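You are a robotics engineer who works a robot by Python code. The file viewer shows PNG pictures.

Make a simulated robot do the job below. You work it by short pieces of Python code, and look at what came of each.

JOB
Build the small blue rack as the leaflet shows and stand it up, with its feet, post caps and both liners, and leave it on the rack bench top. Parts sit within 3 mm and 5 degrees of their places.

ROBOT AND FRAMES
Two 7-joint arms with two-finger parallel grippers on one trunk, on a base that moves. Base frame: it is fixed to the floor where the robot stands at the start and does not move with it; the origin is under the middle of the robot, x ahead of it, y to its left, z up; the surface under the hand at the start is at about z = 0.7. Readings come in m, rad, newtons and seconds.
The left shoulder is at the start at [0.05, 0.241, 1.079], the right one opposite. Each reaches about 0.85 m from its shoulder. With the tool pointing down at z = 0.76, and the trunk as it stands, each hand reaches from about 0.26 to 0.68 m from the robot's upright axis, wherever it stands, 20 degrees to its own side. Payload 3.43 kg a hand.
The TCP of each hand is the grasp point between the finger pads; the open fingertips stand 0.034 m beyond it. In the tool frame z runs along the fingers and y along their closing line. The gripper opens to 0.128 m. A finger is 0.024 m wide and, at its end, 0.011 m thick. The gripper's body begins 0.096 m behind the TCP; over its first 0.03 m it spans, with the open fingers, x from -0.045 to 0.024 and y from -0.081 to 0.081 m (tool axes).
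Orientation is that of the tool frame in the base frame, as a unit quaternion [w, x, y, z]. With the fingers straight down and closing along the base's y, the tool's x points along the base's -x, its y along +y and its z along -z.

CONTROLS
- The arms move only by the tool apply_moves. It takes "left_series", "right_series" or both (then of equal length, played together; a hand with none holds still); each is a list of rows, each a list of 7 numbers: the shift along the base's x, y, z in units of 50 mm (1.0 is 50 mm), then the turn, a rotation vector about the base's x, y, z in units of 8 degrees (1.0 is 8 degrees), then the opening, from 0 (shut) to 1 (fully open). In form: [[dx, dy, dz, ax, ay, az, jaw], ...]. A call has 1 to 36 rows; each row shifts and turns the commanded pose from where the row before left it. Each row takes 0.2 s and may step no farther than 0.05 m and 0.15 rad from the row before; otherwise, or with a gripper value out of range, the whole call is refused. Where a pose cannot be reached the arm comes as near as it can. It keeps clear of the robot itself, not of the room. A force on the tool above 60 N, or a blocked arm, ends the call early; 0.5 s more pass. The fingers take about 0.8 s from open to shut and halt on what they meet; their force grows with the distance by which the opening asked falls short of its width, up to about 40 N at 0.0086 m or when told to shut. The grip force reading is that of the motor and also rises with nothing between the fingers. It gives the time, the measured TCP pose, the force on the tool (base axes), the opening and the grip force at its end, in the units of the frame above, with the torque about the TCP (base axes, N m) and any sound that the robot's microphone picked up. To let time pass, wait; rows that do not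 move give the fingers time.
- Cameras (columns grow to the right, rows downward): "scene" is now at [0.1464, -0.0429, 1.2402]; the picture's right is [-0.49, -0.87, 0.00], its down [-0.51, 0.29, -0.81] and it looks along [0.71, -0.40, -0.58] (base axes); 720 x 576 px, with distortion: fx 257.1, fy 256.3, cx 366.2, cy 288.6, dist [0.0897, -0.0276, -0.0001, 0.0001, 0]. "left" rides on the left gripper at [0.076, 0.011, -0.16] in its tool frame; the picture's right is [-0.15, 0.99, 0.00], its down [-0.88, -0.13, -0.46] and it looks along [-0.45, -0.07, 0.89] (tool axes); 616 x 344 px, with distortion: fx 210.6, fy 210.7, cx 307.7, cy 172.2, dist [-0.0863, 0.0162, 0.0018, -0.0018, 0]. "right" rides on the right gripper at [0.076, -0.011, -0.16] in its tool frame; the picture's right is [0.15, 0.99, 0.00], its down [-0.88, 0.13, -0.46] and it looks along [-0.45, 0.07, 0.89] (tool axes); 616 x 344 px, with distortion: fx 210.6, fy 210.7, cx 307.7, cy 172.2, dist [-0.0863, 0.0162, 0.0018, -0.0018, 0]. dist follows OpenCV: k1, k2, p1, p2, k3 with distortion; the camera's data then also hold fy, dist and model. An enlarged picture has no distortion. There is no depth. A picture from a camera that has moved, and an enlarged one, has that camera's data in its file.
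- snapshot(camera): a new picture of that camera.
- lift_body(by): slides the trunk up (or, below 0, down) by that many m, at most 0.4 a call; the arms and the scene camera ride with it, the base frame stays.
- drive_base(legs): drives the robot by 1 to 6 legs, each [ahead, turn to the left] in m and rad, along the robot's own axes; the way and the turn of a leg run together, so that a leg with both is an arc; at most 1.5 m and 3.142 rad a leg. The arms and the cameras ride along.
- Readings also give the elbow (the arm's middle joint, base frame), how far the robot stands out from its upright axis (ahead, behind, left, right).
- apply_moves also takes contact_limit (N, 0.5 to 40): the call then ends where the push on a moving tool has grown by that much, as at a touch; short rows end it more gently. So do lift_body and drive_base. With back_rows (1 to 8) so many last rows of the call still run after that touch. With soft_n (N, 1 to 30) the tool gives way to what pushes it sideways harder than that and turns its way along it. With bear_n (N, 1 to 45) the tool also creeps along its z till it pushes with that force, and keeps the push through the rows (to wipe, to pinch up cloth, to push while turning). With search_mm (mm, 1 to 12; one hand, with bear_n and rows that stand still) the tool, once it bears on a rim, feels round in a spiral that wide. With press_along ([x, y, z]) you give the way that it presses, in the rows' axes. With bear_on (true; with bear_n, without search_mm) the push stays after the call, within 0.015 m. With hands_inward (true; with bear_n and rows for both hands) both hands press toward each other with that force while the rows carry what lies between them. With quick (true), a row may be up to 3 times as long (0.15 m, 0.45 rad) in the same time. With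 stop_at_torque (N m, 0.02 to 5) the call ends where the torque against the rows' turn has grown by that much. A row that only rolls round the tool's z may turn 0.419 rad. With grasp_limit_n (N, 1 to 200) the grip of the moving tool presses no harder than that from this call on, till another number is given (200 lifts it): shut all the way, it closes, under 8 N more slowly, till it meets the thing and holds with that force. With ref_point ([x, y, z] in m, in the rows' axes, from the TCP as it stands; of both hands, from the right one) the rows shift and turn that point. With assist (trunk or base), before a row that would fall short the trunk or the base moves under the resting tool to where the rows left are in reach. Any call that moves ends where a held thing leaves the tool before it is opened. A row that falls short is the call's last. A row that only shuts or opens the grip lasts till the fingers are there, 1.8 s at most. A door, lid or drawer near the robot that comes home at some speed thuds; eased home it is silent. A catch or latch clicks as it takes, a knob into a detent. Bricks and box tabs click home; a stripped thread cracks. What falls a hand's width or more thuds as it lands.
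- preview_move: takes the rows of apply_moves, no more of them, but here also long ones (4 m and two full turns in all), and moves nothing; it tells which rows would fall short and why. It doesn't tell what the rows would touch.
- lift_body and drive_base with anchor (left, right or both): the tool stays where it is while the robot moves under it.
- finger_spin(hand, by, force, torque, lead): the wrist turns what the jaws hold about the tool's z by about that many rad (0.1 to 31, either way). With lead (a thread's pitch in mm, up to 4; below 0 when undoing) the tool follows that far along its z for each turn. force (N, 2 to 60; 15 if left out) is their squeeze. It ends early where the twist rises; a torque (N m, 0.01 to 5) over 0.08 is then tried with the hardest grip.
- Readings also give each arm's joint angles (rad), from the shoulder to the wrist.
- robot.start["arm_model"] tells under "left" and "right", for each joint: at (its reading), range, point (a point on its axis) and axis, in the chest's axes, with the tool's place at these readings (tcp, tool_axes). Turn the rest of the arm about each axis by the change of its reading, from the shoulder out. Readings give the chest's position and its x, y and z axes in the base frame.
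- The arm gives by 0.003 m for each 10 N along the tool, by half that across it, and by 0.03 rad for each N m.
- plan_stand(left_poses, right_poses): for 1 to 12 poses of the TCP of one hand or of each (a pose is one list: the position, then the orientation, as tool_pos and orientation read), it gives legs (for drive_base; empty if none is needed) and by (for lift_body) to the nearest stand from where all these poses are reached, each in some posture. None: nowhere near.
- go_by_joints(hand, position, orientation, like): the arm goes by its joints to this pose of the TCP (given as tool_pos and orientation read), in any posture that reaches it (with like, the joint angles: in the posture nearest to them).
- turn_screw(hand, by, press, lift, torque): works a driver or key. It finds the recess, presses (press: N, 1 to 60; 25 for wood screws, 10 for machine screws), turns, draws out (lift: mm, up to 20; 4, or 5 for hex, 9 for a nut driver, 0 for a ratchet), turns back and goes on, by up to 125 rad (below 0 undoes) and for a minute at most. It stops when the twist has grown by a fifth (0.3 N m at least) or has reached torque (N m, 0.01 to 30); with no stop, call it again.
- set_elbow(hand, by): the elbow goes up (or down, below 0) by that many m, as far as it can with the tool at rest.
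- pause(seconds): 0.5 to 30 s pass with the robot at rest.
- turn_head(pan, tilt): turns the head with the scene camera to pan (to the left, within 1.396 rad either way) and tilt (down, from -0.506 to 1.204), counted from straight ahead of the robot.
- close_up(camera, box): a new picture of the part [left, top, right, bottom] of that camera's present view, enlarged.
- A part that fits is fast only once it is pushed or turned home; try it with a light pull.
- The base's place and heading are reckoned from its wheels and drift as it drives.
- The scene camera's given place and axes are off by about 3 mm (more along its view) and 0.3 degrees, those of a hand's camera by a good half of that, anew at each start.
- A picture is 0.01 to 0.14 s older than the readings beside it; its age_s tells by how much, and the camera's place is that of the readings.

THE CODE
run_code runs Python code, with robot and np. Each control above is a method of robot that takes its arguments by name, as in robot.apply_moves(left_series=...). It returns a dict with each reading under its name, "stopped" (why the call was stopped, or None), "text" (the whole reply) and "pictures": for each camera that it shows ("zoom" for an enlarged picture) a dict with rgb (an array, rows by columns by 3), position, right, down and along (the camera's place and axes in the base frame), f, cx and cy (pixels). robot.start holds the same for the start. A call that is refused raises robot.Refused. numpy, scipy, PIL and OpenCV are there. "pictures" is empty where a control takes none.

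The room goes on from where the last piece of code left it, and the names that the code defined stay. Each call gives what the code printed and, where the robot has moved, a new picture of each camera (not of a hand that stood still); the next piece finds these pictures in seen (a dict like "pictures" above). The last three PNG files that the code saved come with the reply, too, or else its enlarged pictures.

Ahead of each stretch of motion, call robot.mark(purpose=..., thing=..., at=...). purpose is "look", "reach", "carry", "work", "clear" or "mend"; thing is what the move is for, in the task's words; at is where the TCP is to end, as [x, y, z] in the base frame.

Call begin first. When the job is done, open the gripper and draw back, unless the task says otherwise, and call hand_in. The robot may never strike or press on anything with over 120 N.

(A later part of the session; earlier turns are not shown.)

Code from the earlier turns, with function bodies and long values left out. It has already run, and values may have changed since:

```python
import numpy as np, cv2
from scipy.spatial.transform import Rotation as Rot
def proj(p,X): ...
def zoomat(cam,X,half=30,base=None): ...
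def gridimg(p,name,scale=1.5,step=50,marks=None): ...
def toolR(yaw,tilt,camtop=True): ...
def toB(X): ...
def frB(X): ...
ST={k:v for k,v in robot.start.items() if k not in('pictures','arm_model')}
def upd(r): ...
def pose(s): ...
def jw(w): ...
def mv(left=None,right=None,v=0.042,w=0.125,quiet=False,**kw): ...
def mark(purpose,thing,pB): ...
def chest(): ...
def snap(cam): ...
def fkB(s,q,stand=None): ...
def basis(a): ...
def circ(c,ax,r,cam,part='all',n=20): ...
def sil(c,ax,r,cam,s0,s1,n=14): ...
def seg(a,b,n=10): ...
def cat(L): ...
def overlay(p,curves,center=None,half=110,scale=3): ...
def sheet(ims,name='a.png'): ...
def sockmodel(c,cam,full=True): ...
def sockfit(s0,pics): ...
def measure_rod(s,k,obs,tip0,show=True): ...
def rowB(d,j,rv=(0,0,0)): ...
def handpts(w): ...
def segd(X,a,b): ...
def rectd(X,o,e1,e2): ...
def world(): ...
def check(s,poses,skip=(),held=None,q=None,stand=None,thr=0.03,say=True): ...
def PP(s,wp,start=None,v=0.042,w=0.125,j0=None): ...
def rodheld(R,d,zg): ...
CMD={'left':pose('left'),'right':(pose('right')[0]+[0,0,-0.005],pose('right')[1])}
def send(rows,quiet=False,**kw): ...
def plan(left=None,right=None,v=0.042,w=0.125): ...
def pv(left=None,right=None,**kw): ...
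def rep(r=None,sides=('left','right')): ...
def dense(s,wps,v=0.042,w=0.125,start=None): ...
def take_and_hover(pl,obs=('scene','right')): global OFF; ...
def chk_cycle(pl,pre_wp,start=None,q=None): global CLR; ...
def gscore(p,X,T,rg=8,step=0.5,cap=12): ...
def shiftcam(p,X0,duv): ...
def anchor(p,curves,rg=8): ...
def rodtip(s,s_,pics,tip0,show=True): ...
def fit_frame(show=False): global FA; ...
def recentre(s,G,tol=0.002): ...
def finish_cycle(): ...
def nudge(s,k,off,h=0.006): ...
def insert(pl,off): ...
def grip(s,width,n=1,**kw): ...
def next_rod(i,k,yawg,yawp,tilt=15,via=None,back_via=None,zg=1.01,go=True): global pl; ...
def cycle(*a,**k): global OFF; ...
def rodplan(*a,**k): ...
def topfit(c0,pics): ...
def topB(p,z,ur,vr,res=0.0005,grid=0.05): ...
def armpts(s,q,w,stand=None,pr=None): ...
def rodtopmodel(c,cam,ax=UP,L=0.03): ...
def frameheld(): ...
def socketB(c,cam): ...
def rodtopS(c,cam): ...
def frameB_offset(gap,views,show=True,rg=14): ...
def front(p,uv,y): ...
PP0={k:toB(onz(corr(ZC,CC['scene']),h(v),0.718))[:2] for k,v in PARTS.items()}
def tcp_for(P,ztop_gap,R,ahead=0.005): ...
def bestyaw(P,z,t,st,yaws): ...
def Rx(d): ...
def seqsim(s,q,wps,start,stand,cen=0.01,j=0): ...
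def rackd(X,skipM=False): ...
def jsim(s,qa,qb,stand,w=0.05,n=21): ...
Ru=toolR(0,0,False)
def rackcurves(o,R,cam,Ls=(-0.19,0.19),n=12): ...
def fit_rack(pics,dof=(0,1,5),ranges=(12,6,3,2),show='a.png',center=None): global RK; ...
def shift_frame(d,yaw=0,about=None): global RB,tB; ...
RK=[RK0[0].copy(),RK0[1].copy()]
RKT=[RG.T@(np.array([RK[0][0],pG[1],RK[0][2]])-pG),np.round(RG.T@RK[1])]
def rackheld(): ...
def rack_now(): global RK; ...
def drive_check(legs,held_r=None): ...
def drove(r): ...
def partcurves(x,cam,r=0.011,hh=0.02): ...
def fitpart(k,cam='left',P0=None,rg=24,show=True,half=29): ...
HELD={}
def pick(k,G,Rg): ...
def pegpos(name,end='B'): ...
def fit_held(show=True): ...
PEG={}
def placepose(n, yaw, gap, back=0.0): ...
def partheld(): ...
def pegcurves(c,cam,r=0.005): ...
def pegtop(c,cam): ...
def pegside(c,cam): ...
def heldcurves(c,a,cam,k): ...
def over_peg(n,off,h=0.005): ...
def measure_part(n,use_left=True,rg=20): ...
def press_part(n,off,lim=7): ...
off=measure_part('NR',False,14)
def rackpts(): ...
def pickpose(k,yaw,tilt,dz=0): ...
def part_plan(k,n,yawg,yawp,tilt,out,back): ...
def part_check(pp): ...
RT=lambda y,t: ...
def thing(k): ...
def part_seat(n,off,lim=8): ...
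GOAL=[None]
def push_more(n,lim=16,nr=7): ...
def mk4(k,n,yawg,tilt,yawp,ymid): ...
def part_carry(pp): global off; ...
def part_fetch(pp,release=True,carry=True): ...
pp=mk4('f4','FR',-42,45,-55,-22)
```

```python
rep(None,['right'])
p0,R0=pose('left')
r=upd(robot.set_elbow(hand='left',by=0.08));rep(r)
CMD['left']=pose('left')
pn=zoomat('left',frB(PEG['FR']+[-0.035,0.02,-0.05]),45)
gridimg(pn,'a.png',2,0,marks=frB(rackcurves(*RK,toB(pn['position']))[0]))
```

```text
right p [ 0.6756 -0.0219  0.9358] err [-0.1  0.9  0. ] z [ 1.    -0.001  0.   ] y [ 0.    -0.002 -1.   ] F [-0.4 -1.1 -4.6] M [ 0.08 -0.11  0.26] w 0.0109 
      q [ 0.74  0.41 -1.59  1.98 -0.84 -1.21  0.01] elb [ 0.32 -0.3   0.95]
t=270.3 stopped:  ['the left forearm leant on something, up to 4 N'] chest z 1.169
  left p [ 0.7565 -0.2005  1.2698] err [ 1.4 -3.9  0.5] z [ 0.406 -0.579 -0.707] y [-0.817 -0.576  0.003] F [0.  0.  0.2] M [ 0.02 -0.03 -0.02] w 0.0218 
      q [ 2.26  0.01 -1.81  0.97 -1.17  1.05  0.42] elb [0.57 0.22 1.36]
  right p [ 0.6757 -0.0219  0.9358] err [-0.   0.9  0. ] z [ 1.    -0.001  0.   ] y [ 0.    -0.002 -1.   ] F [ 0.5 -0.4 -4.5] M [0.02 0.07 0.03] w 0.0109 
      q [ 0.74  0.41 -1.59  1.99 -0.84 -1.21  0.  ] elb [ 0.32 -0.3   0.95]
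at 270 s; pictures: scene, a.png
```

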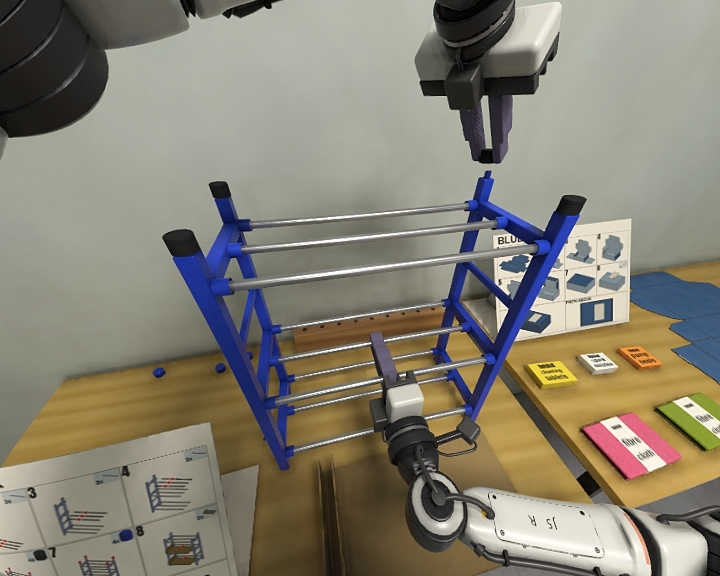

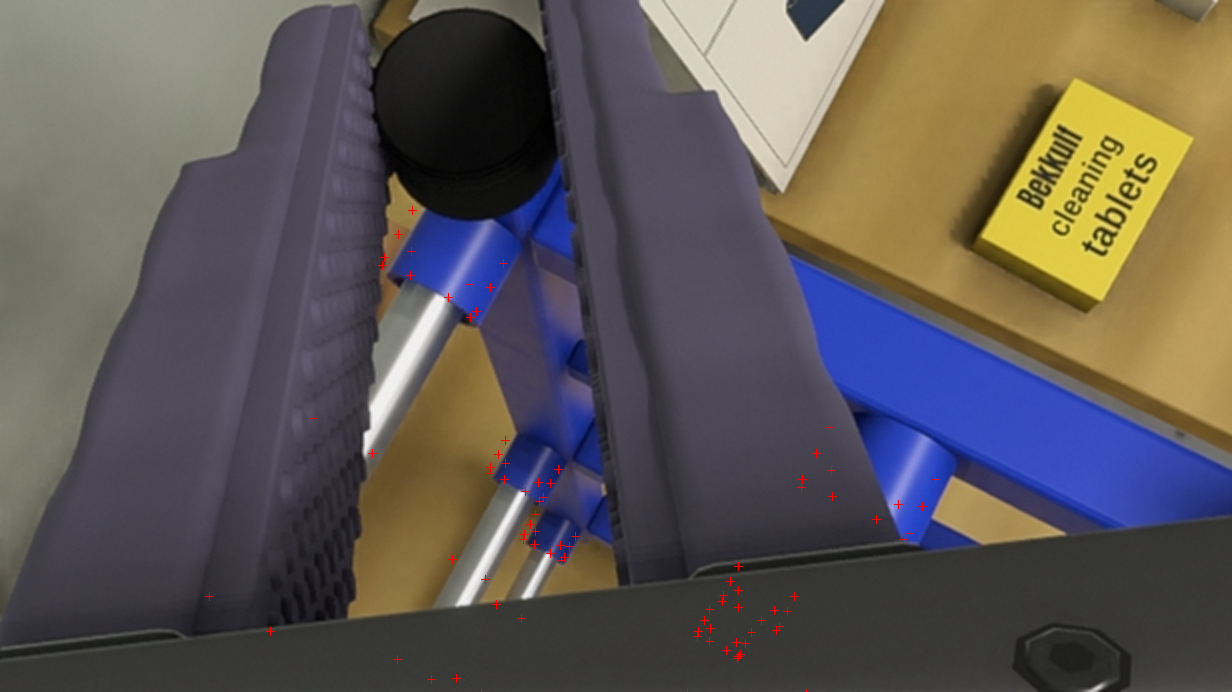

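```python
import inspect
print(HELD, PEG, GOAL)
print(pose('left'), pose('right'))
print(RK)
```

```text
{'k': 'f4', 'loc': array([-0.0116,  0.    ,  0.0343]), 'ax': array([ 0.7045,  0.    , -0.7097]), 'vis': array([-0.0118,  0.0001,  0.0341]), 'bias': array([-0.0028,  0.0022,  0.0021])} {'NL': array([0.6154, 0.1894, 1.2226]), 'FL': array([0.7794, 0.189 , 1.2225]), 'FR': array([ 0.7783, -0.23  ,  1.2229]), 'NR': array([ 0.6143, -0.2296,  1.2229])} [array([0.6173, 0.1886, 1.2223])]
(array([ 0.7565, -0.2005,  1.2698]), array([[ 0.4091, -0.8174,  0.4056],
       [-0.5768, -0.5761, -0.5791],
       [ 0.707 ,  0.003 , -0.7072]])) (array([ 0.6757, -0.0219,  0.9358]), array([[-0.001 ,  0.0003,  1.    ],
       [-1.    , -0.002 , -0.001 ],
       [ 0.002 , -1.    ,  0.0003]]))
[array([ 0.6967, -0.0206,  0.9359]), array([[ 1.    , -0.0005,  0.0027],
       [-0.0027, -0.0009,  1.    ],
       [-0.0005, -1.    , -0.0009]])]
at 270 s; pictures: none, as the robot has not moved
```

```python
pL,RL=pose('left');c0=pL+RL@HELD['vis'];a=RL@HELD['ax'];print(c0,a)
ps=zoomat('scene',frB((c0+PEG['FR'])/2),48);pl=zoomat('left',frB((c0+PEG['FR'])/2),40)
sheet([overlay(ps,[],(c0+PEG['FR'])/2,150,2)],'a.png');sheet([np.asarray(pl['rgb']).astype(np.uint8)],'b.png');gridimg(snap('left'),'c.png')
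```

```text
[ 0.7654 -0.2134  1.2374] [0.0004 0.0046 1.    ]
at 270 s; pictures: a.png, b.png, c.png
```

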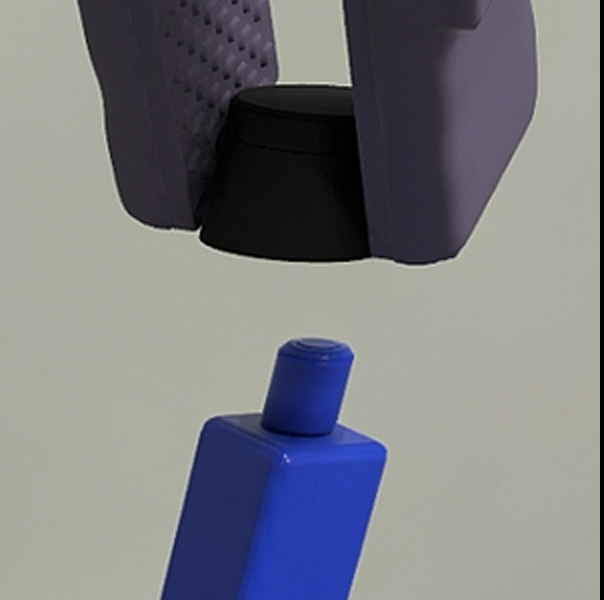

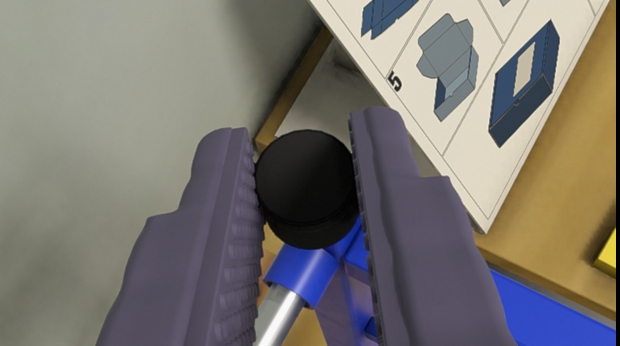

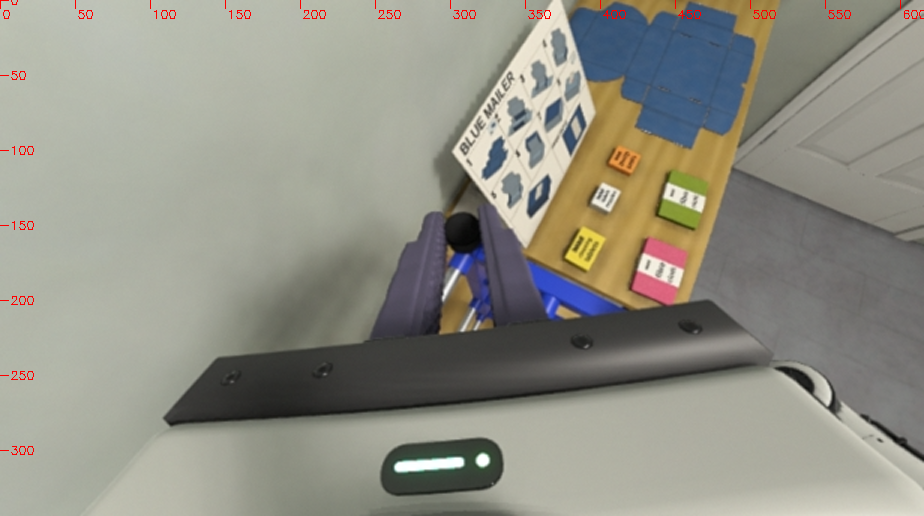

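```python
pl=zoomat('left',frB(PEG['FR']-[0,0,0.035]),29);cam=toB(pl['position']);print(cam)
o,R=RK
def frcurves(o,R,cam):
    c_=o+R@[0.082,-0.231,-0.1845]
    L=[sil(c_,-R[:,2],0.0095,cam,0.002,0.011,6),circ(c_,R[:,2],0.0095,cam,'near',14),sil(o+R@[0.082,-0.231,0],R[:,2],0.006,cam,-0.180,-0.165,8)]
    return cat(L)
X,T=frcurves(o,R,cam)
d,sc=gscore(pl,X,T,20,0.5);print(d,sc)
q=shiftcam(pl,X.mean(0),d);print('cam shift',(toB(q['position'])-cam)*1000)
post=cat([seg(o+R@[0.082+i*0.0098,-0.276,-0.2085+j*0.0088],o+R@[0.082+i*0.0098,-0.05,-0.2085+j*0.0088],30) for i in(-1,1) for j in(-1,1)])[0]
im=overlay(q,[(X,(255,0,0)),(post,(255,255,0)),(heldcurves(c0,a,cam,'f4')[0],(0,255,255)),(pegtop(PEG['FR'],cam)[0],(0,255,0))],X.mean(0),170,3);sheet([im])
```

```text
[ 0.7125 -0.1556  1.4357]
[6. 5.] 3.919703
cam shift [ 1.6754 -0.2985  0.4561]
at 270 s; pictures: a.png
```

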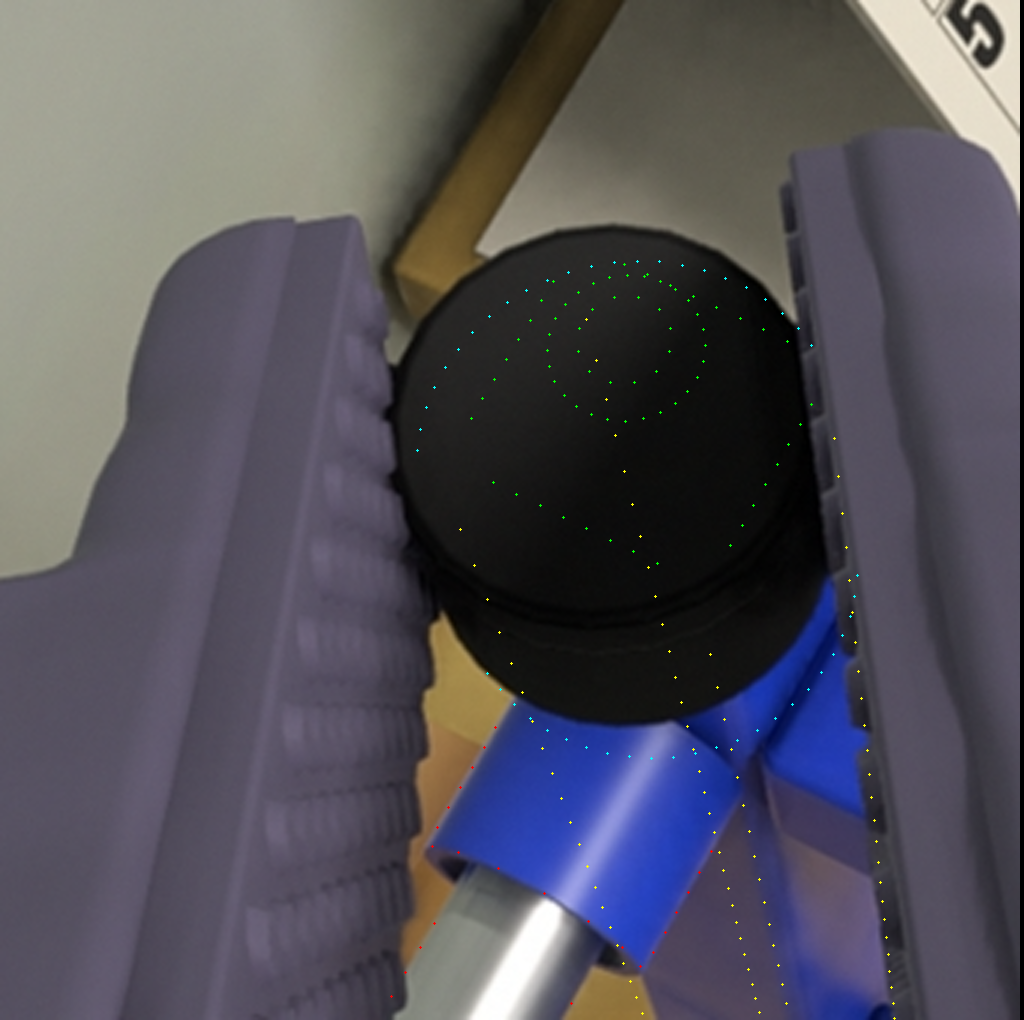

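```python
pg=PEG['FR'];A=[];Bv=[];pics=[]
for cam_ in ['left','scene']:
    if cam_=='left':qq=q
    else:
        p=zoomat('scene',frB((c0+pg)/2),48);d,_=gscore(p,*pegside(pg,toB(p['position'])),20,0.5,cap=8);qq=shiftcam(p,pg,d)
    cam=toB(qq['position']);d2,_=gscore(qq,*heldcurves(c0,a,cam,'f4'),28,0.5,cap=10)
    J=np.array([(proj(qq,frB(c0+e*1e-4))-proj(qq,frB(c0)))/1e-4 for e in np.eye(3)]).T;A.append(J);Bv.append(d2);pics.append(qq)
A.append(np.eye(3)*200);Bv.append(np.zeros(3))
x=np.linalg.lstsq(np.vstack(A),np.concatenate(Bv),rcond=None)[0];off=c0+x-pg
print(off*1000,x*1000,(np.vstack(A)@x-np.concatenate(Bv))[:-3].round(1))
sheet([overlay(qq,[(pegside(pg,toB(qq['position']))[0],(0,255,0)),(heldcurves(c0+x,a,toB(qq['position']),'f4')[0],(255,0,0))],(c0+pg)/2,130,2) for qq in pics])
rep()
```

```text
[-10.7804  16.1997  16.1749] [ 2.1651 -0.3602  1.6862] [-0.8  0.4  1.3  0.2]
  left p [ 0.7565 -0.2005  1.2698] err [0. 0. 0.] z [ 0.406 -0.579 -0.707] y [-0.817 -0.576  0.003] F [0.  0.  0.2] M [ 0.02 -0.03 -0.02] w 0.0218 
      q [ 2.26  0.01 -1.81  0.97 -1.17  1.05  0.42] elb [0.57 0.22 1.36]
  right p [ 0.6757 -0.0219  0.9358] err [-0.   0.9  0. ] z [ 1.    -0.001  0.   ] y [ 0.    -0.002 -1.   ] F [ 0.5 -0.4 -4.5] M [0.02 0.07 0.03] w 0.0109 
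      q [ 0.74  0.41 -1.59  1.99 -0.84 -1.21  0.  ] elb [ 0.32 -0.3   0.95]
at 270 s; pictures: a.png
```

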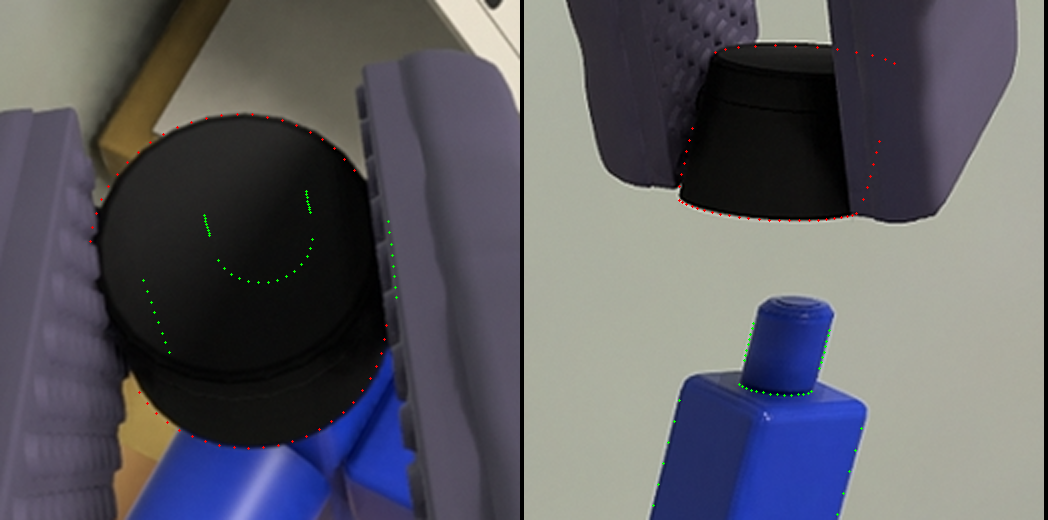

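```python
HELD['bias']=x
mark('carry',thing('f4'),pose('left')[0]-off)
ok=part_seat('FR',off);print(ok);rep()
```

```text
off mm [-0.8  1.4  6.3]
  off mm [-0.5  2.5  2.7]
  off mm [-0.2 -1.9  2.1]
  part-peg mm [-0.4  0.6  1.5] corr [-0.6 -0.8 -0. ] res px [-0. -0.]
t=275.3 stopped: stopped in row 9 (left hand): the force on the tool changed by as much as was asked; the commanded p [] chest z 1.169
  left p [ 0.7676 -0.2157  1.2429] err [0. 0. 0.] z [ 0.406 -0.585 -0.702] y [-0.819 -0.574  0.004] F [ 0.7 -0.1  2.3] M [-0.01 -0.09  0.  ] w 0.0218 
      q [ 2.2  -0.02 -1.83  0.94 -1.21  1.    0.42] elb [0.58 0.2  1.34]
  end off mm [  0.4   0.7 -10.6] no snap
False
  left p [ 0.7676 -0.2157  1.2429] err [-0.8  2.6  0. ] z [ 0.406 -0.585 -0.702] y [-0.819 -0.574  0.004] F [ 0.7 -0.1  2.3] M [-0.01 -0.09  0.  ] w 0.0218 
      q [ 2.2  -0.02 -1.83  0.94 -1.21  1.    0.42] elb [0.58 0.2  1.34]
  right p [ 0.6756 -0.0219  0.9358] err [-0.1  0.9  0. ] z [ 1.    -0.001  0.   ] y [ 0.    -0.002 -1.   ] F [-0.5  0.3 -5.6] M [-0.02  0.07 -0.19] w 0.0109 
      q [ 0.74  0.41 -1.59  1.99 -0.84 -1.21  0.  ] elb [ 0.32 -0.3   0.95]
at 275 s; pictures: scene, left, a.png, b.png
```

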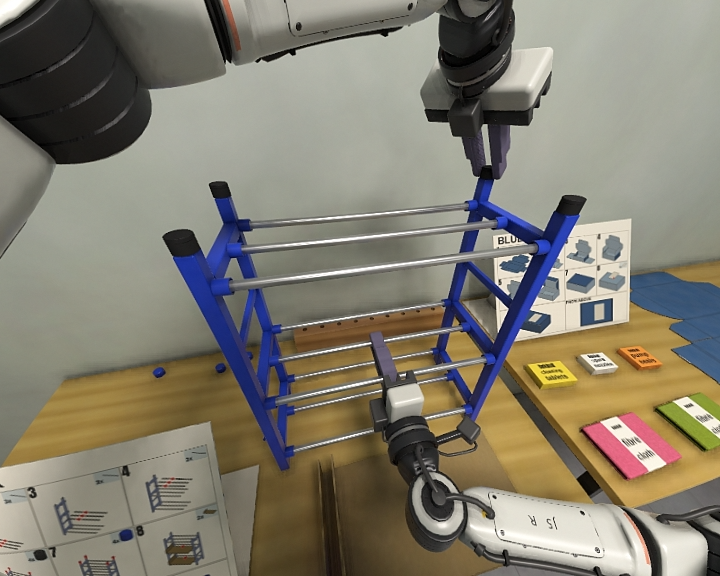

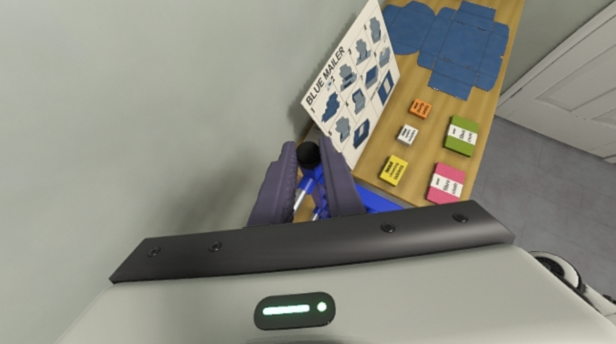

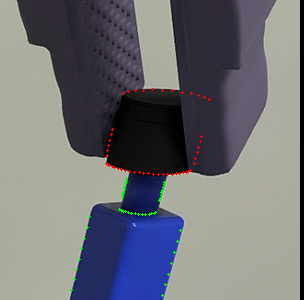

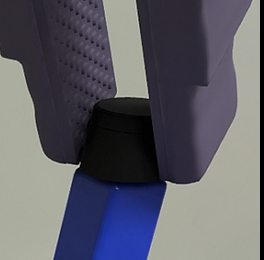

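```python
ims=[]
for n in ['FR','FL','NR','NL']:
    p=zoomat('scene',frB(PEG[n]),48);ims.append(overlay(p,[],PEG[n]-[0,0,0.005],70 if n[0]=='F' else 105,3 if n[0]=='F' else 2))
sheet(ims[:2]);sheet(ims[2:],'b.png');print(ST['text'])
```

```text
time_s: 275.3
left_tool_pos: [0.6647, -0.4399, 1.2429]
left_orientation: [0.23, 0.744, -0.545, 0.31]
left_ft_force: [0.6, -0.3, 2.3]
left_ft_torque: [-0.04, -0.08, 0.0]
left_gripper_width: 0.0218
left_finger_force: 39.9
left_joint angles: [2.197, -0.021, -1.827, 0.942, -1.208, 0.997, 0.417]
left_elbow: [0.6116, 0.0152, 1.3447]
right_tool_pos: [0.6354, -0.2273, 0.9358]
right_orientation: [-0.417, 0.418, -0.57, 0.571]
right_ft_force: [-0.4, 0.4, -5.6]
right_ft_torque: [0.0, 0.07, -0.19]
right_gripper_width: 0.0109
right_finger_force: 40.0
right_joint angles: [0.738, 0.41, -1.587, 1.986, -0.841, -1.211, 0.005]
right_elbow: [0.2154, -0.3859, 0.9527]
left joints allow a turn about the tool's z of: [3.316, -2.967]
trunk travel left (down, up): [-0.341, 0.06]
robot x, y, heading: [0.2405, 0.0422, -0.681]
stands out: [0.669, 0.28, 0.294, 0.399]
chest position: [0.2413, 0.0403, 1.1685]
chest axes: [[0.7768, -0.6298, -0.0001], [0.6298, 0.7768, -0.0001], [0.0001, 0.0, 1.0]]
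head pan, tilt: [0.148, 0.648]
stopped in row 9 (left hand): the force on the tool changed by as much as was asked; the commanded pose now lies on the row's line, as far along as the tool got
at 275 s; pictures: a.png, b.png
```

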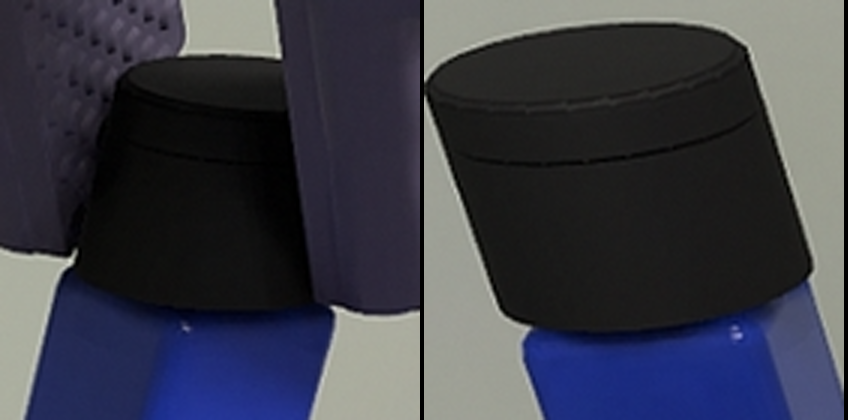

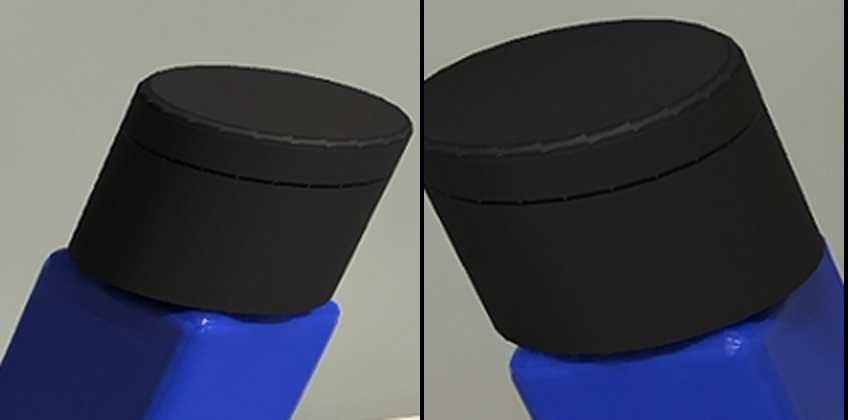

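```python
mark('work',thing('f4'),pose('left')[0]-[0,0,0.001])
print(push_more('FR',20,5));rep()
```

```text
t=276.6 stopped:  [] chest z 1.170
  left p [ 0.7662 -0.2149  1.2434] err [-2.2  3.4 15.5] z [ 0.414 -0.598 -0.686] y [-0.82  -0.572  0.004] F [ 0.8 -1.3 21.3] M [-0.26 -0.26 -0.06] w 0.0218 
      q [ 2.2  -0.   -1.83  0.98 -1.23  0.97  0.44] elb [0.58 0.21 1.35]
  end off mm [-0.6  0.9 -9.7] no snap
False
  left p [ 0.7662 -0.2149  1.2434] err [-2.2  3.4 15.5] z [ 0.414 -0.598 -0.686] y [-0.82  -0.572  0.004] F [ 0.8 -1.3 21.3] M [-0.26 -0.26 -0.06] w 0.0218 
      q [ 2.2  -0.   -1.83  0.98 -1.23  0.97  0.44] elb [0.58 0.21 1.35]
  right p [ 0.6754 -0.0218  0.9358] err [-0.3  1.   0. ] z [1.    0.    0.001] y [ 0.001 -0.001 -1.   ] F [ 1.3 -0.7 -6.4] M [0.03 0.14 0.02] w 0.0109 
      q [ 0.74  0.41 -1.59  1.98 -0.84 -1.21  0.01] elb [ 0.32 -0.3   0.95]
at 277 s; pictures: scene, b.png
```

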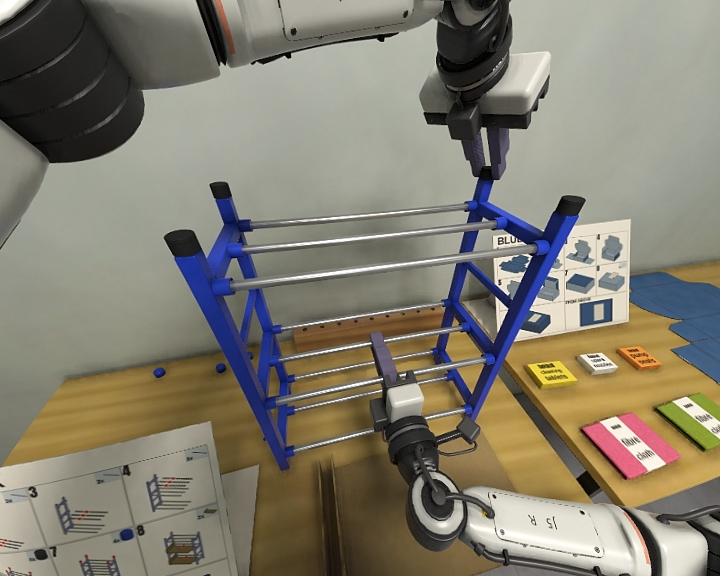

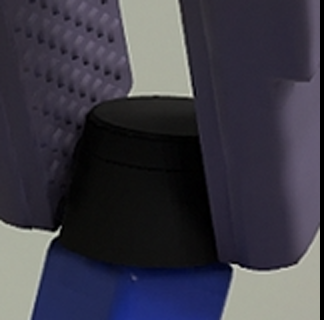

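```python
mark('work',thing('f4'),pose('left')[0]+[0,0,0.001])
r=send({'left_series':[rowB([0,0,0.005],0)]*3})
r=send({'left_series':[rowB([0,0,0.002],0)]*3+[rowB([0,0,0],0)]*2},contact_limit=4)
p=zoomat('scene',frB(PEG['FR']),48);sheet([overlay(p,[],PEG['FR'],80,2)],'b.png')
```

```text
t=277.5 stopped:  [] chest z 1.168
  left p [ 0.7676 -0.215   1.2439] err [-0.8  3.3  1. ] z [ 0.402 -0.581 -0.708] y [-0.82  -0.572  0.004] F [-0.5 -0.6  1.3] M [ 0.01 -0.02  0.  ] w 0.0218 
      q [ 2.19 -0.03 -1.82  0.92 -1.2   1.02  0.4 ] elb [0.58 0.2  1.35]
t=278.6 stopped:  [] chest z 1.169
  left p [ 0.7669 -0.2155  1.2489] err [-1.5  2.8 -0. ] z [ 0.402 -0.581 -0.708] y [-0.82  -0.572  0.004] F [-0.4 -0.2 -0.5] M [ 0.02 -0.03 -0.03] w 0.0218 
      q [ 2.2  -0.04 -1.81  0.9  -1.2   1.03  0.39] elb [0.58 0.2  1.35]
at 279 s; pictures: scene, left, b.png
```

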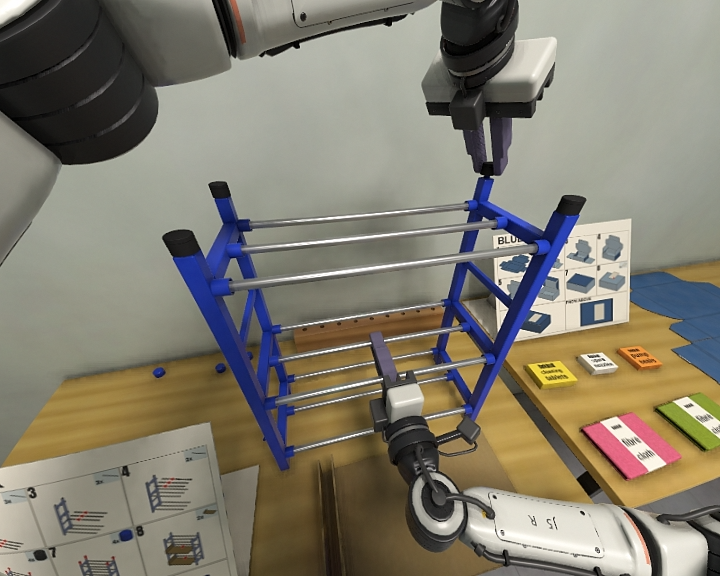

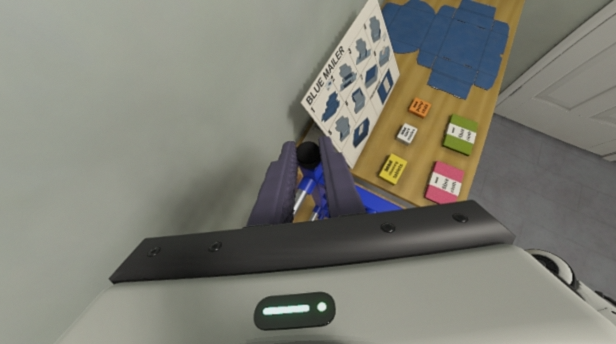

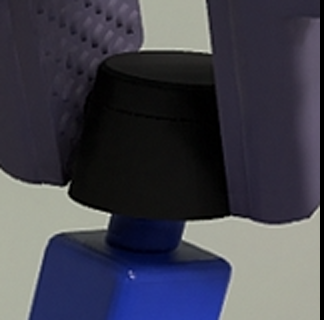

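```python
mark('mend',thing('f4'),pose('left')[0])
grip('left',0.030)
p=zoomat('scene',frB(PEG['FR']),48);im1=overlay(p,[],PEG['FR'],80,2);sheet([im1],'b.png')
```

```text
t=279.4 stopped:  [] chest z 1.169
  left p [ 0.7673 -0.2155  1.2486] err [-1.1  2.8 -0.3] z [ 0.402 -0.581 -0.708] y [-0.82  -0.572  0.004] F [ 0.  -0.4 -0.3] M [ 0.04 -0.01 -0.05] w 0.0298 
      q [ 2.2  -0.04 -1.81  0.9  -1.2   1.03  0.39] elb [0.58 0.2  1.35]
at 279 s; pictures: scene, left, b.png
```

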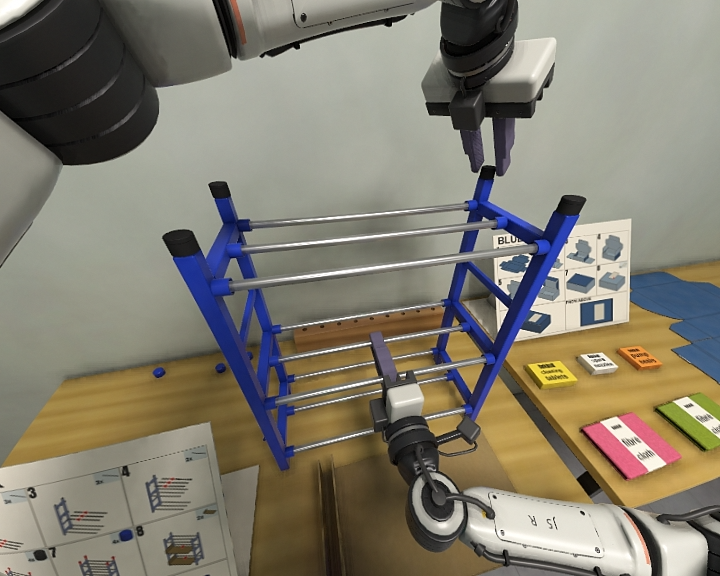

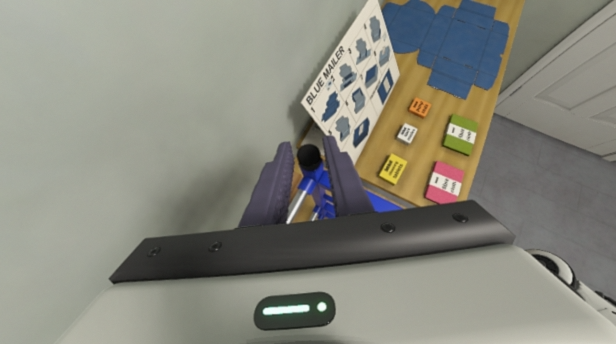

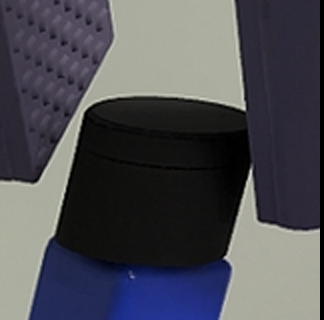

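```python
grip('left',0)
mark('work',thing('f4'),pose('left')[0]-[0,0,0.001])
print(push_more('FR',15,6));rep()
```

```text
t=280.2 stopped:  ['heard: snap'] chest z 1.169
  left p [ 0.7674 -0.2158  1.2484] err [-1.   2.5 -0.5] z [ 0.402 -0.581 -0.708] y [-0.82  -0.572  0.004] F [ 0.7 -0.2 -0.6] M [-0.06 -0.02  0.02] w 0.0217 
      q [ 2.2  -0.04 -1.81  0.9  -1.2   1.03  0.39] elb [0.58 0.2  1.35]
t=281.8 stopped: stopped in row 6 (left hand): the force on the tool changed by as much as was asked; the commanded p [] chest z 1.168
  left p [ 0.7677 -0.2154  1.2484] err [0. 0. 0.] z [ 0.41  -0.586 -0.699] y [-0.817 -0.577  0.005] F [-0.5  1.3 -0.1] M [-0.06 -0.09  0.01] w 0.0217 
      q [ 2.2  -0.03 -1.82  0.92 -1.21  1.01  0.41] elb [0.58 0.2  1.35]
  end off mm [ 0.6  0.9 -5. ] no snap
False
  left p [ 0.7677 -0.2154  1.2484] err [-0.7  2.9  0. ] z [ 0.41  -0.586 -0.699] y [-0.817 -0.577  0.005] F [-0.5  1.3 -0.1] M [-0.06 -0.09  0.01] w 0.0217 
      q [ 2.2  -0.03 -1.82  0.92 -1.21  1.01  0.41] elb [0.58 0.2  1.35]
  right p [ 0.6757 -0.0218  0.9358] err [0. 1. 0.] z [ 1.    -0.001  0.   ] y [ 0.    -0.002 -1.   ] F [-0.2 -0.1 -2.7] M [ 0.03  0.14 -0.02] w 0.0109 
      q [ 0.74  0.41 -1.59  1.99 -0.84 -1.21  0.01] elb [ 0.32 -0.3   0.95]
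at 282 s; pictures: scene, left, b.png
```

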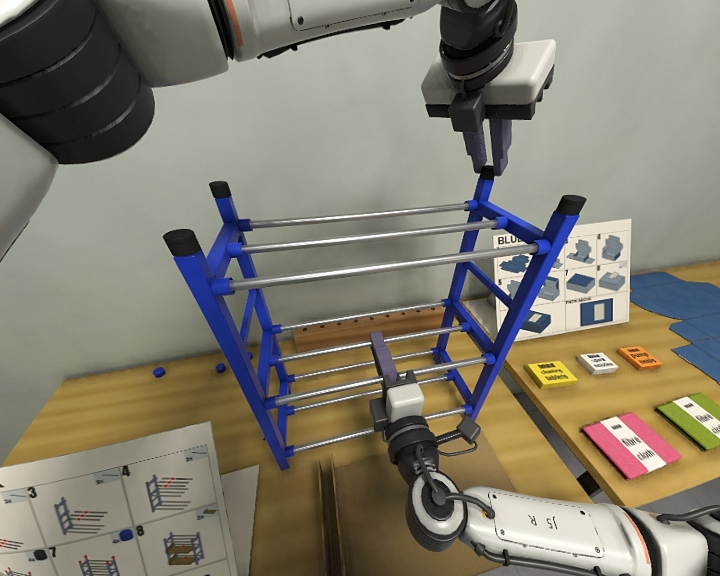

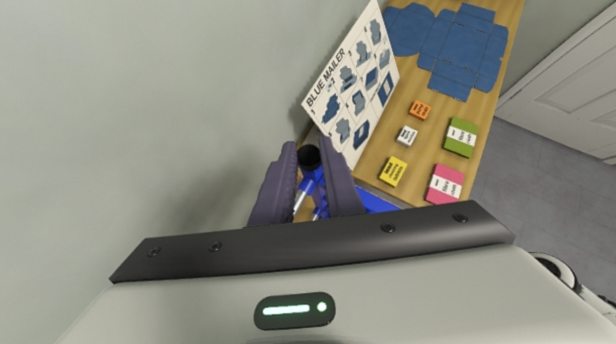

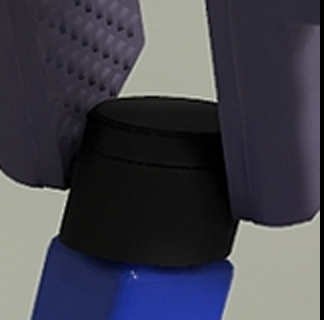

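```python
c0_=CMD['left']
r=send({'left_series':[rowB([0,0,0.002],0)]*3},contact_limit=3)
p=zoomat('scene',frB(PEG['FR']),48);sheet([overlay(p,[],PEG['FR'],80,2)],'b.png')
```

```text
t=283.0 stopped: stopped in row 3 (left hand): the force on the tool changed by as much as was asked; the commanded p [] chest z 1.169
  left p [ 0.7673 -0.2162  1.2495] err [0. 0. 0.] z [ 0.403 -0.578 -0.71 ] y [-0.817 -0.576  0.006] F [-0.3  1.2  0.3] M [0.01 0.01 0.04] w 0.0217 
      q [ 2.19 -0.04 -1.81  0.89 -1.2   1.03  0.39] elb [0.58 0.2  1.35]
at 283 s; pictures: scene, b.png
```

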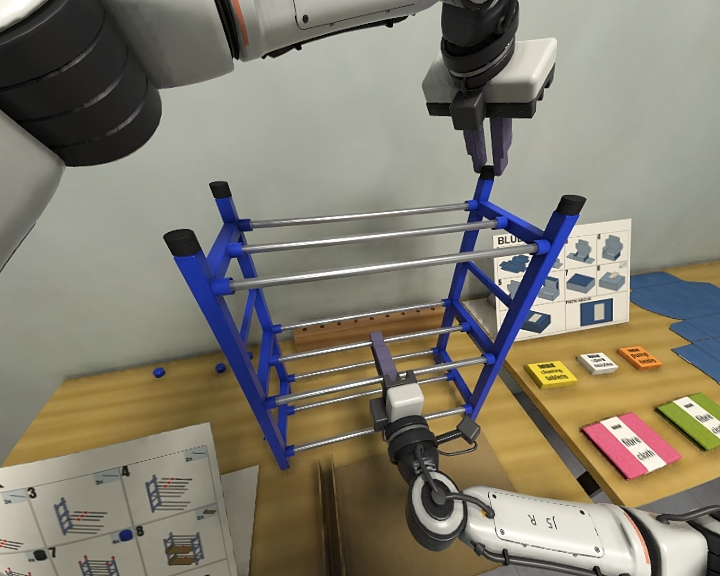

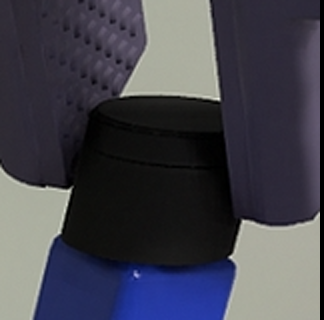

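```python
print(chest()[0],PP0)
print({k:v for k,v in pp.items() if k in('k','n','yawg','tilt','G')});print([ (np.round(w['p'],3), np.round(np.degrees(np.arctan2(w['R'][1,2],w['R'][0,2]))) if 'R' in w else None) for w in pp['go']])
print(RKT)
```

```text
[0.2197 0.1141 1.1685] {'f1': array([0.8879, 0.2224]), 'c1': array([0.9269, 0.3049]), 'c2': array([0.9022, 0.373 ]), 'f2': array([0.9081, 0.4304]), 'c3': array([0.9259, 0.5263]), 'f3': array([0.9222, 0.6241]), 'c4': array([0.6107, 0.7068]), 'f4': array([0.5512, 0.7107])}
{'k': 'f4', 'n': 'FR', 'G': array([0.5392, 0.7235, 0.7343]), 'yawg': -42, 'tilt': 45}
[(array([0.613, 0.199, 1.291]), None), (array([0.7 , 0.33, 1.26]), np.float64(-55.0)), (array([0.7 , 0.62, 1.12]), np.float64(-22.0)), (array([0.544, 0.75 , 1.01 ]), np.float64(-42.0)), (array([0.539, 0.724, 0.824]), np.float64(-42.0)), (array([0.539, 0.724, 0.764]), None)]
[array([-0.0008,  0.0003,  0.0213]), array([[ 0.,  0., -1.],
       [ 0.,  1.,  0.],
       [ 1., -0.,  0.]])]
at 283 s; pictures: none, as the robot has not moved
```

```python
def pickpose(k,yaw,tilt,dz=None):
    dz=(0.0018 if k[0]=='c' else 0) if dz is None else dz
    R=toolR(yaw,tilt);return tcp_for(PP0[k],0.7018+dz,R,0.002),R
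CMD['left']=pose('left')
G,Rg=pickpose('c4',-42,45);p,R=CMD['left']
goL=[dict(p=p+[0,0,0.045],j=jw(0.042),r=0.025),dict(p=[0.73,0.15,1.33],R=RT(-52,45),r=0.06),dict(p=[0.72,0.36,1.27],R=RT(-45,45),r=0.06),dict(p=[0.71,0.62,1.12],R=RT(-22,45),r=0.07),dict(p=[G[0]+0.005,0.75,1.01],R=RT(-42,45),r=0.05),dict(p=G+[0,0,0.09],R=Rg,r=0.04),dict(p=G+[0,0,0.03],v=0.022)]
P=PP('left',goL,CMD['left'],j0=jw(0.04));Q,b=check('left',P[2:],thr=0.06,skip=['bench']);print(pv(left=goL),len(P)//2)
print('elbows',np.array([fkB('left',q_)[2][3] for q_ in Q[::8]]).round(2))
# roll
p0,R0=CMD['right'];Rud=Rx(np.radians(-90))@Ru if abs(Rx(1.0)[1,1]-np.cos(1.0))<1e-6 else Rx(-90)@Ru
print(np.round(Rud,2),np.round(R0,3),Rx(1.0)[1,1])
HP=rackheld()
for th in range(0,181,15):
    Rr=Rot.from_rotvec([np.radians(th),0,0]).as_matrix()@R0;X=HP[:,:3]@Rr.T;print(th,'low %.3f'%(X[:,2]-HP[:,3]).min(),'V %.3f %.3f'%((X[:,1]-HP[:,3]).min(),(X[:,1]+HP[:,3]).max()))
```

```text
left 70 rows; q [ 2.32  2.32 -2.12  0.83 -1.18  1.42 -1.83] m 0.23 err 0.000 {'leaflet': (0.037, 'hand', 55), 'rack': (0.038, 'hand', 0)}
ok 36
elbows [[0.57 0.19 1.35]
 [0.59 0.36 1.37]
 [0.57 0.48 1.33]
 [0.52 0.57 1.24]
 [0.45 0.62 1.16]
 [0.36 0.62 1.11]
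 [0.3  0.62 1.09]
 [0.3  0.62 1.09]
 [0.29 0.6  1.04]]
[[ 0.  0.  1.]
 [-1.  0.  0.]
 [-0. -1.  0.]] [[ 0.  0.  1.]
 [-1.  0.  0.]
 [-0. -1.  0.]] 0.9998476951563913
0 low -0.240 V -0.220 0.257
15 low -0.286 V -0.285 0.299
30 low -0.314 V -0.332 0.321
45 low -0.320 V -0.357 0.322
60 low -0.306 V -0.358 0.314
75 low -0.272 V -0.336 0.287
90 low -0.220 V -0.292 0.240
105 low -0.285 V -0.336 0.286
120 low -0.332 V -0.359 0.314
135 low -0.357 V -0.358 0.320
150 low -0.358 V -0.333 0.306
165 low -0.336 V -0.287 0.272
180 low -0.292 V -0.257 0.220
at 283 s; pictures: scene
```

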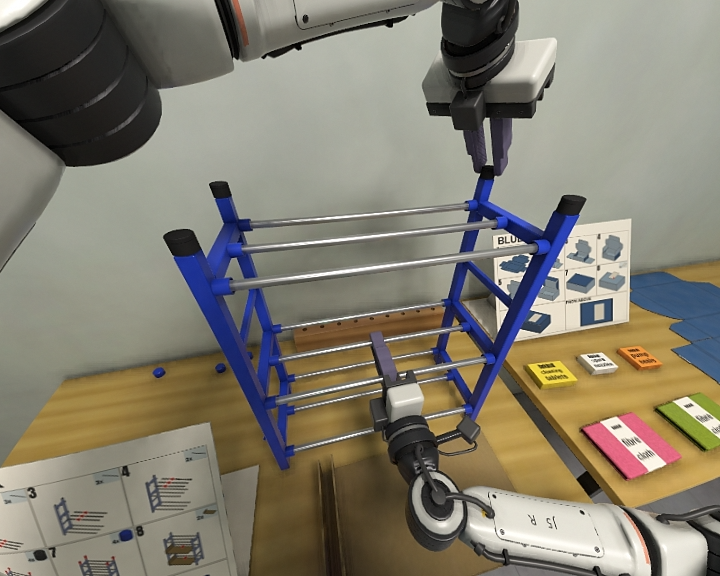

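```python
mark('clear',thing('f4'),goL[0]['p']);grip('left',0.04,quiet=True)
mark('reach',thing('c4'),G);r=mv(left=goL)
x,im=fitpart('c4',rg=44);print(x,(x-PP0['c4'])*1000);sheet([cv2.resize(im,None,fx=3,fy=3,interpolation=cv2.INTER_CUBIC)])
```

```text
t=291.4 stopped:  [] chest z 1.168
  left p [0.5994 0.7188 0.7667] err [1.7 0.2 0.6] z [ 0.525 -0.474 -0.707] y [-0.671 -0.741 -0.001] F [-0.   0.4 -0.3] M [-0.01 -0.07  0.  ] w 0.0418 
      q [ 2.4   2.34 -2.05  0.82 -1.31  1.48 -1.81] elb [0.32 0.59 1.01]
[0.6104 0.7054] [-0.3076 -1.3711]
at 291 s; pictures: scene, left, a.png
```

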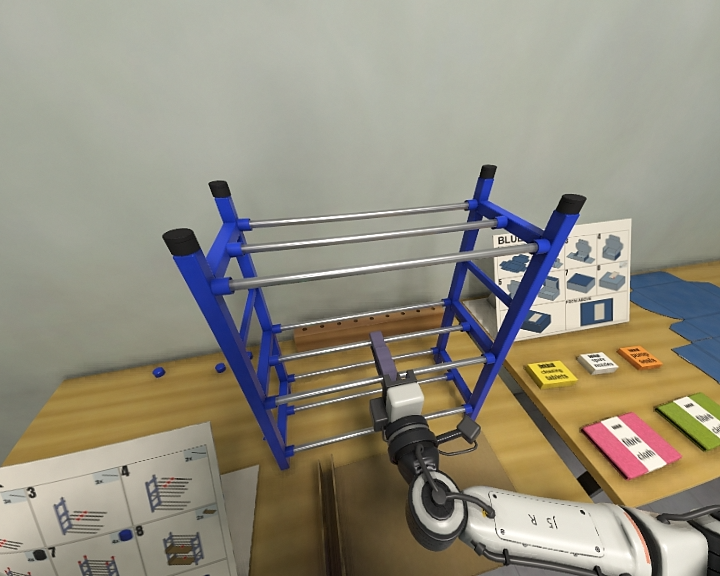

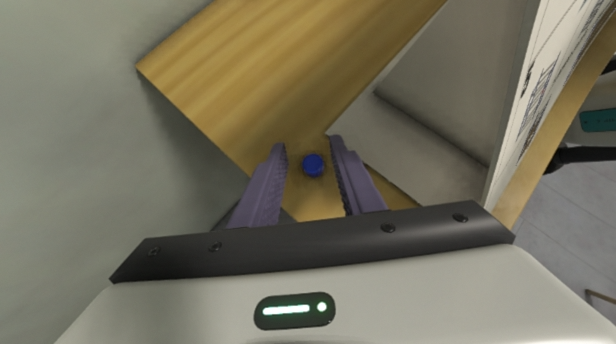

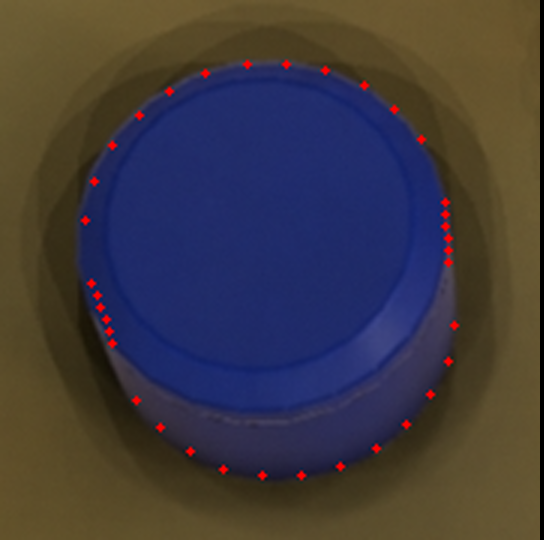

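```python
PP0['c4']=x
RX=lambda th:Rot.from_rotvec([np.radians(th),0,0]).as_matrix()@Rud
UF,VF=0.6765,-0.046
roll=[dict(p=[0.680,-0.024,0.985],R=RX(0),r=0.03,v=0.025),dict(p=[0.698,-0.065,1.062],R=RX(35),r=0.05,v=0.03,w=0.11),dict(p=[0.70,-0.082,1.085],R=RX(90),r=0.05,w=0.11),dict(p=[0.70,-0.075,1.098],R=RX(145),r=0.05,w=0.11),dict(p=[UF+0.004,VF,1.045],R=RX(180),r=0.025,w=0.1,v=0.03),dict(p=[UF,VF,1.004],v=0.018)]
P=PP('right',roll,CMD['right']);Q,b=check('right',P[6:-6],thr=0.08,skip=['rack'],held=HP);print(pv(right=roll),len(P)//2);print(Q[::6].round(2))
print([round(float((HP[:,:3]@R_.T+p_)[:,2].min()-0.012),3) for p_,R_,j_ in P[::3]])
```

```text
right 58 rows; q [ 0.05 -0.09 -0.64  2.23 -0.39 -0.78  1.74] m 0.26 err 0.000 {'leaflet': (0.031, 'held', 7), 'bench': (0.029, 'held', 50), 'leaflet2': (0.075, 'held', 25), 'holder': (0.078, 'held', 43), 'lips': (0.024, 'held', 56)}
ok 35
[[ 0.8   0.43 -1.46  2.13 -0.65 -1.23 -0.02]
 [ 0.78  0.45 -1.28  2.19 -0.52 -1.17  0.14]
 [ 0.73  0.44 -1.14  2.22 -0.44 -1.13  0.32]
 [ 0.64  0.41 -1.03  2.23 -0.4  -1.09  0.52]
 [ 0.56  0.36 -0.92  2.24 -0.36 -1.06  0.7 ]
 [ 0.49  0.28 -0.82  2.24 -0.33 -1.03  0.88]
 [ 0.41  0.19 -0.74  2.25 -0.31 -1.01  1.06]
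 [ 0.35  0.1  -0.68  2.25 -0.29 -0.99  1.23]
 [ 0.26  0.01 -0.65  2.25 -0.31 -0.95  1.43]
 [ 0.12 -0.06 -0.64  2.24 -0.37 -0.84  1.63]]
[0.699, 0.732, 0.735, 0.731, 0.734, 0.74, 0.746, 0.755, 0.772, 0.795, 0.826, 0.862, 0.829, 0.796, 0.769, 0.75, 0.74, 0.734, 0.731, 0.729, 0.734, 0.745, 0.731, 0.712]
at 291 s; pictures: scene
```

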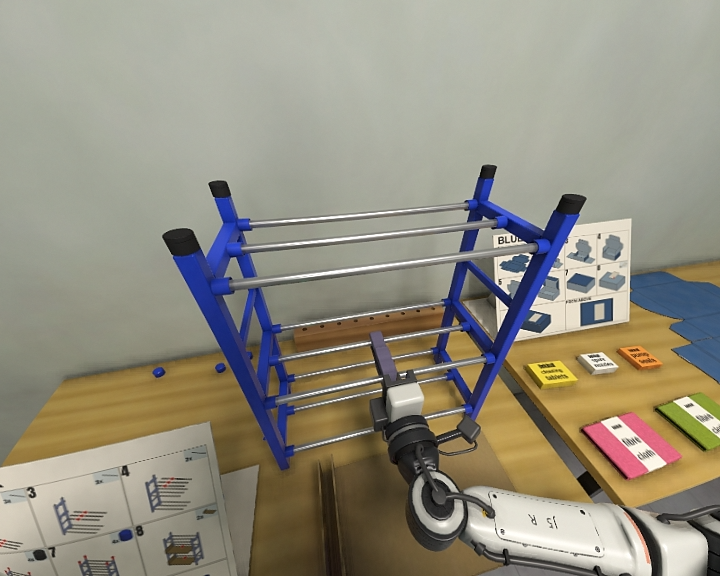

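```python
mark('carry','the small blue rack',[UF,VF,0.992]);r=mv(right=roll);rack_now();print(RK)
p=snap('scene');sheet([overlay(p,[(rackcurves(*RK,toB(p['position']))[0],(255,0,0))],scale=2)])
```

```text
t=299.5 stopped:  [] chest z 1.169
  right p [ 0.6771 -0.0447  1.0033] err [ 0.6  1.3 -0.7] z [ 1.     0.005 -0.004] y [ 0.004 -0.001  1.   ] F [ 0.4 -0.4 -7.3] M [ 0.03  0.19 -0.01] w 0.0109 
      q [ 0.06  0.1  -0.74  2.17 -0.57 -0.7   2.15] elb [ 0.2  -0.16  0.86]
[array([ 0.6984, -0.0454,  1.0035]), array([[ 1.    ,  0.0043,  0.0053],
       [ 0.0053, -0.0014, -1.    ],
       [-0.0043,  1.    , -0.0014]])]
at 300 s; pictures: scene, right, a.png
```

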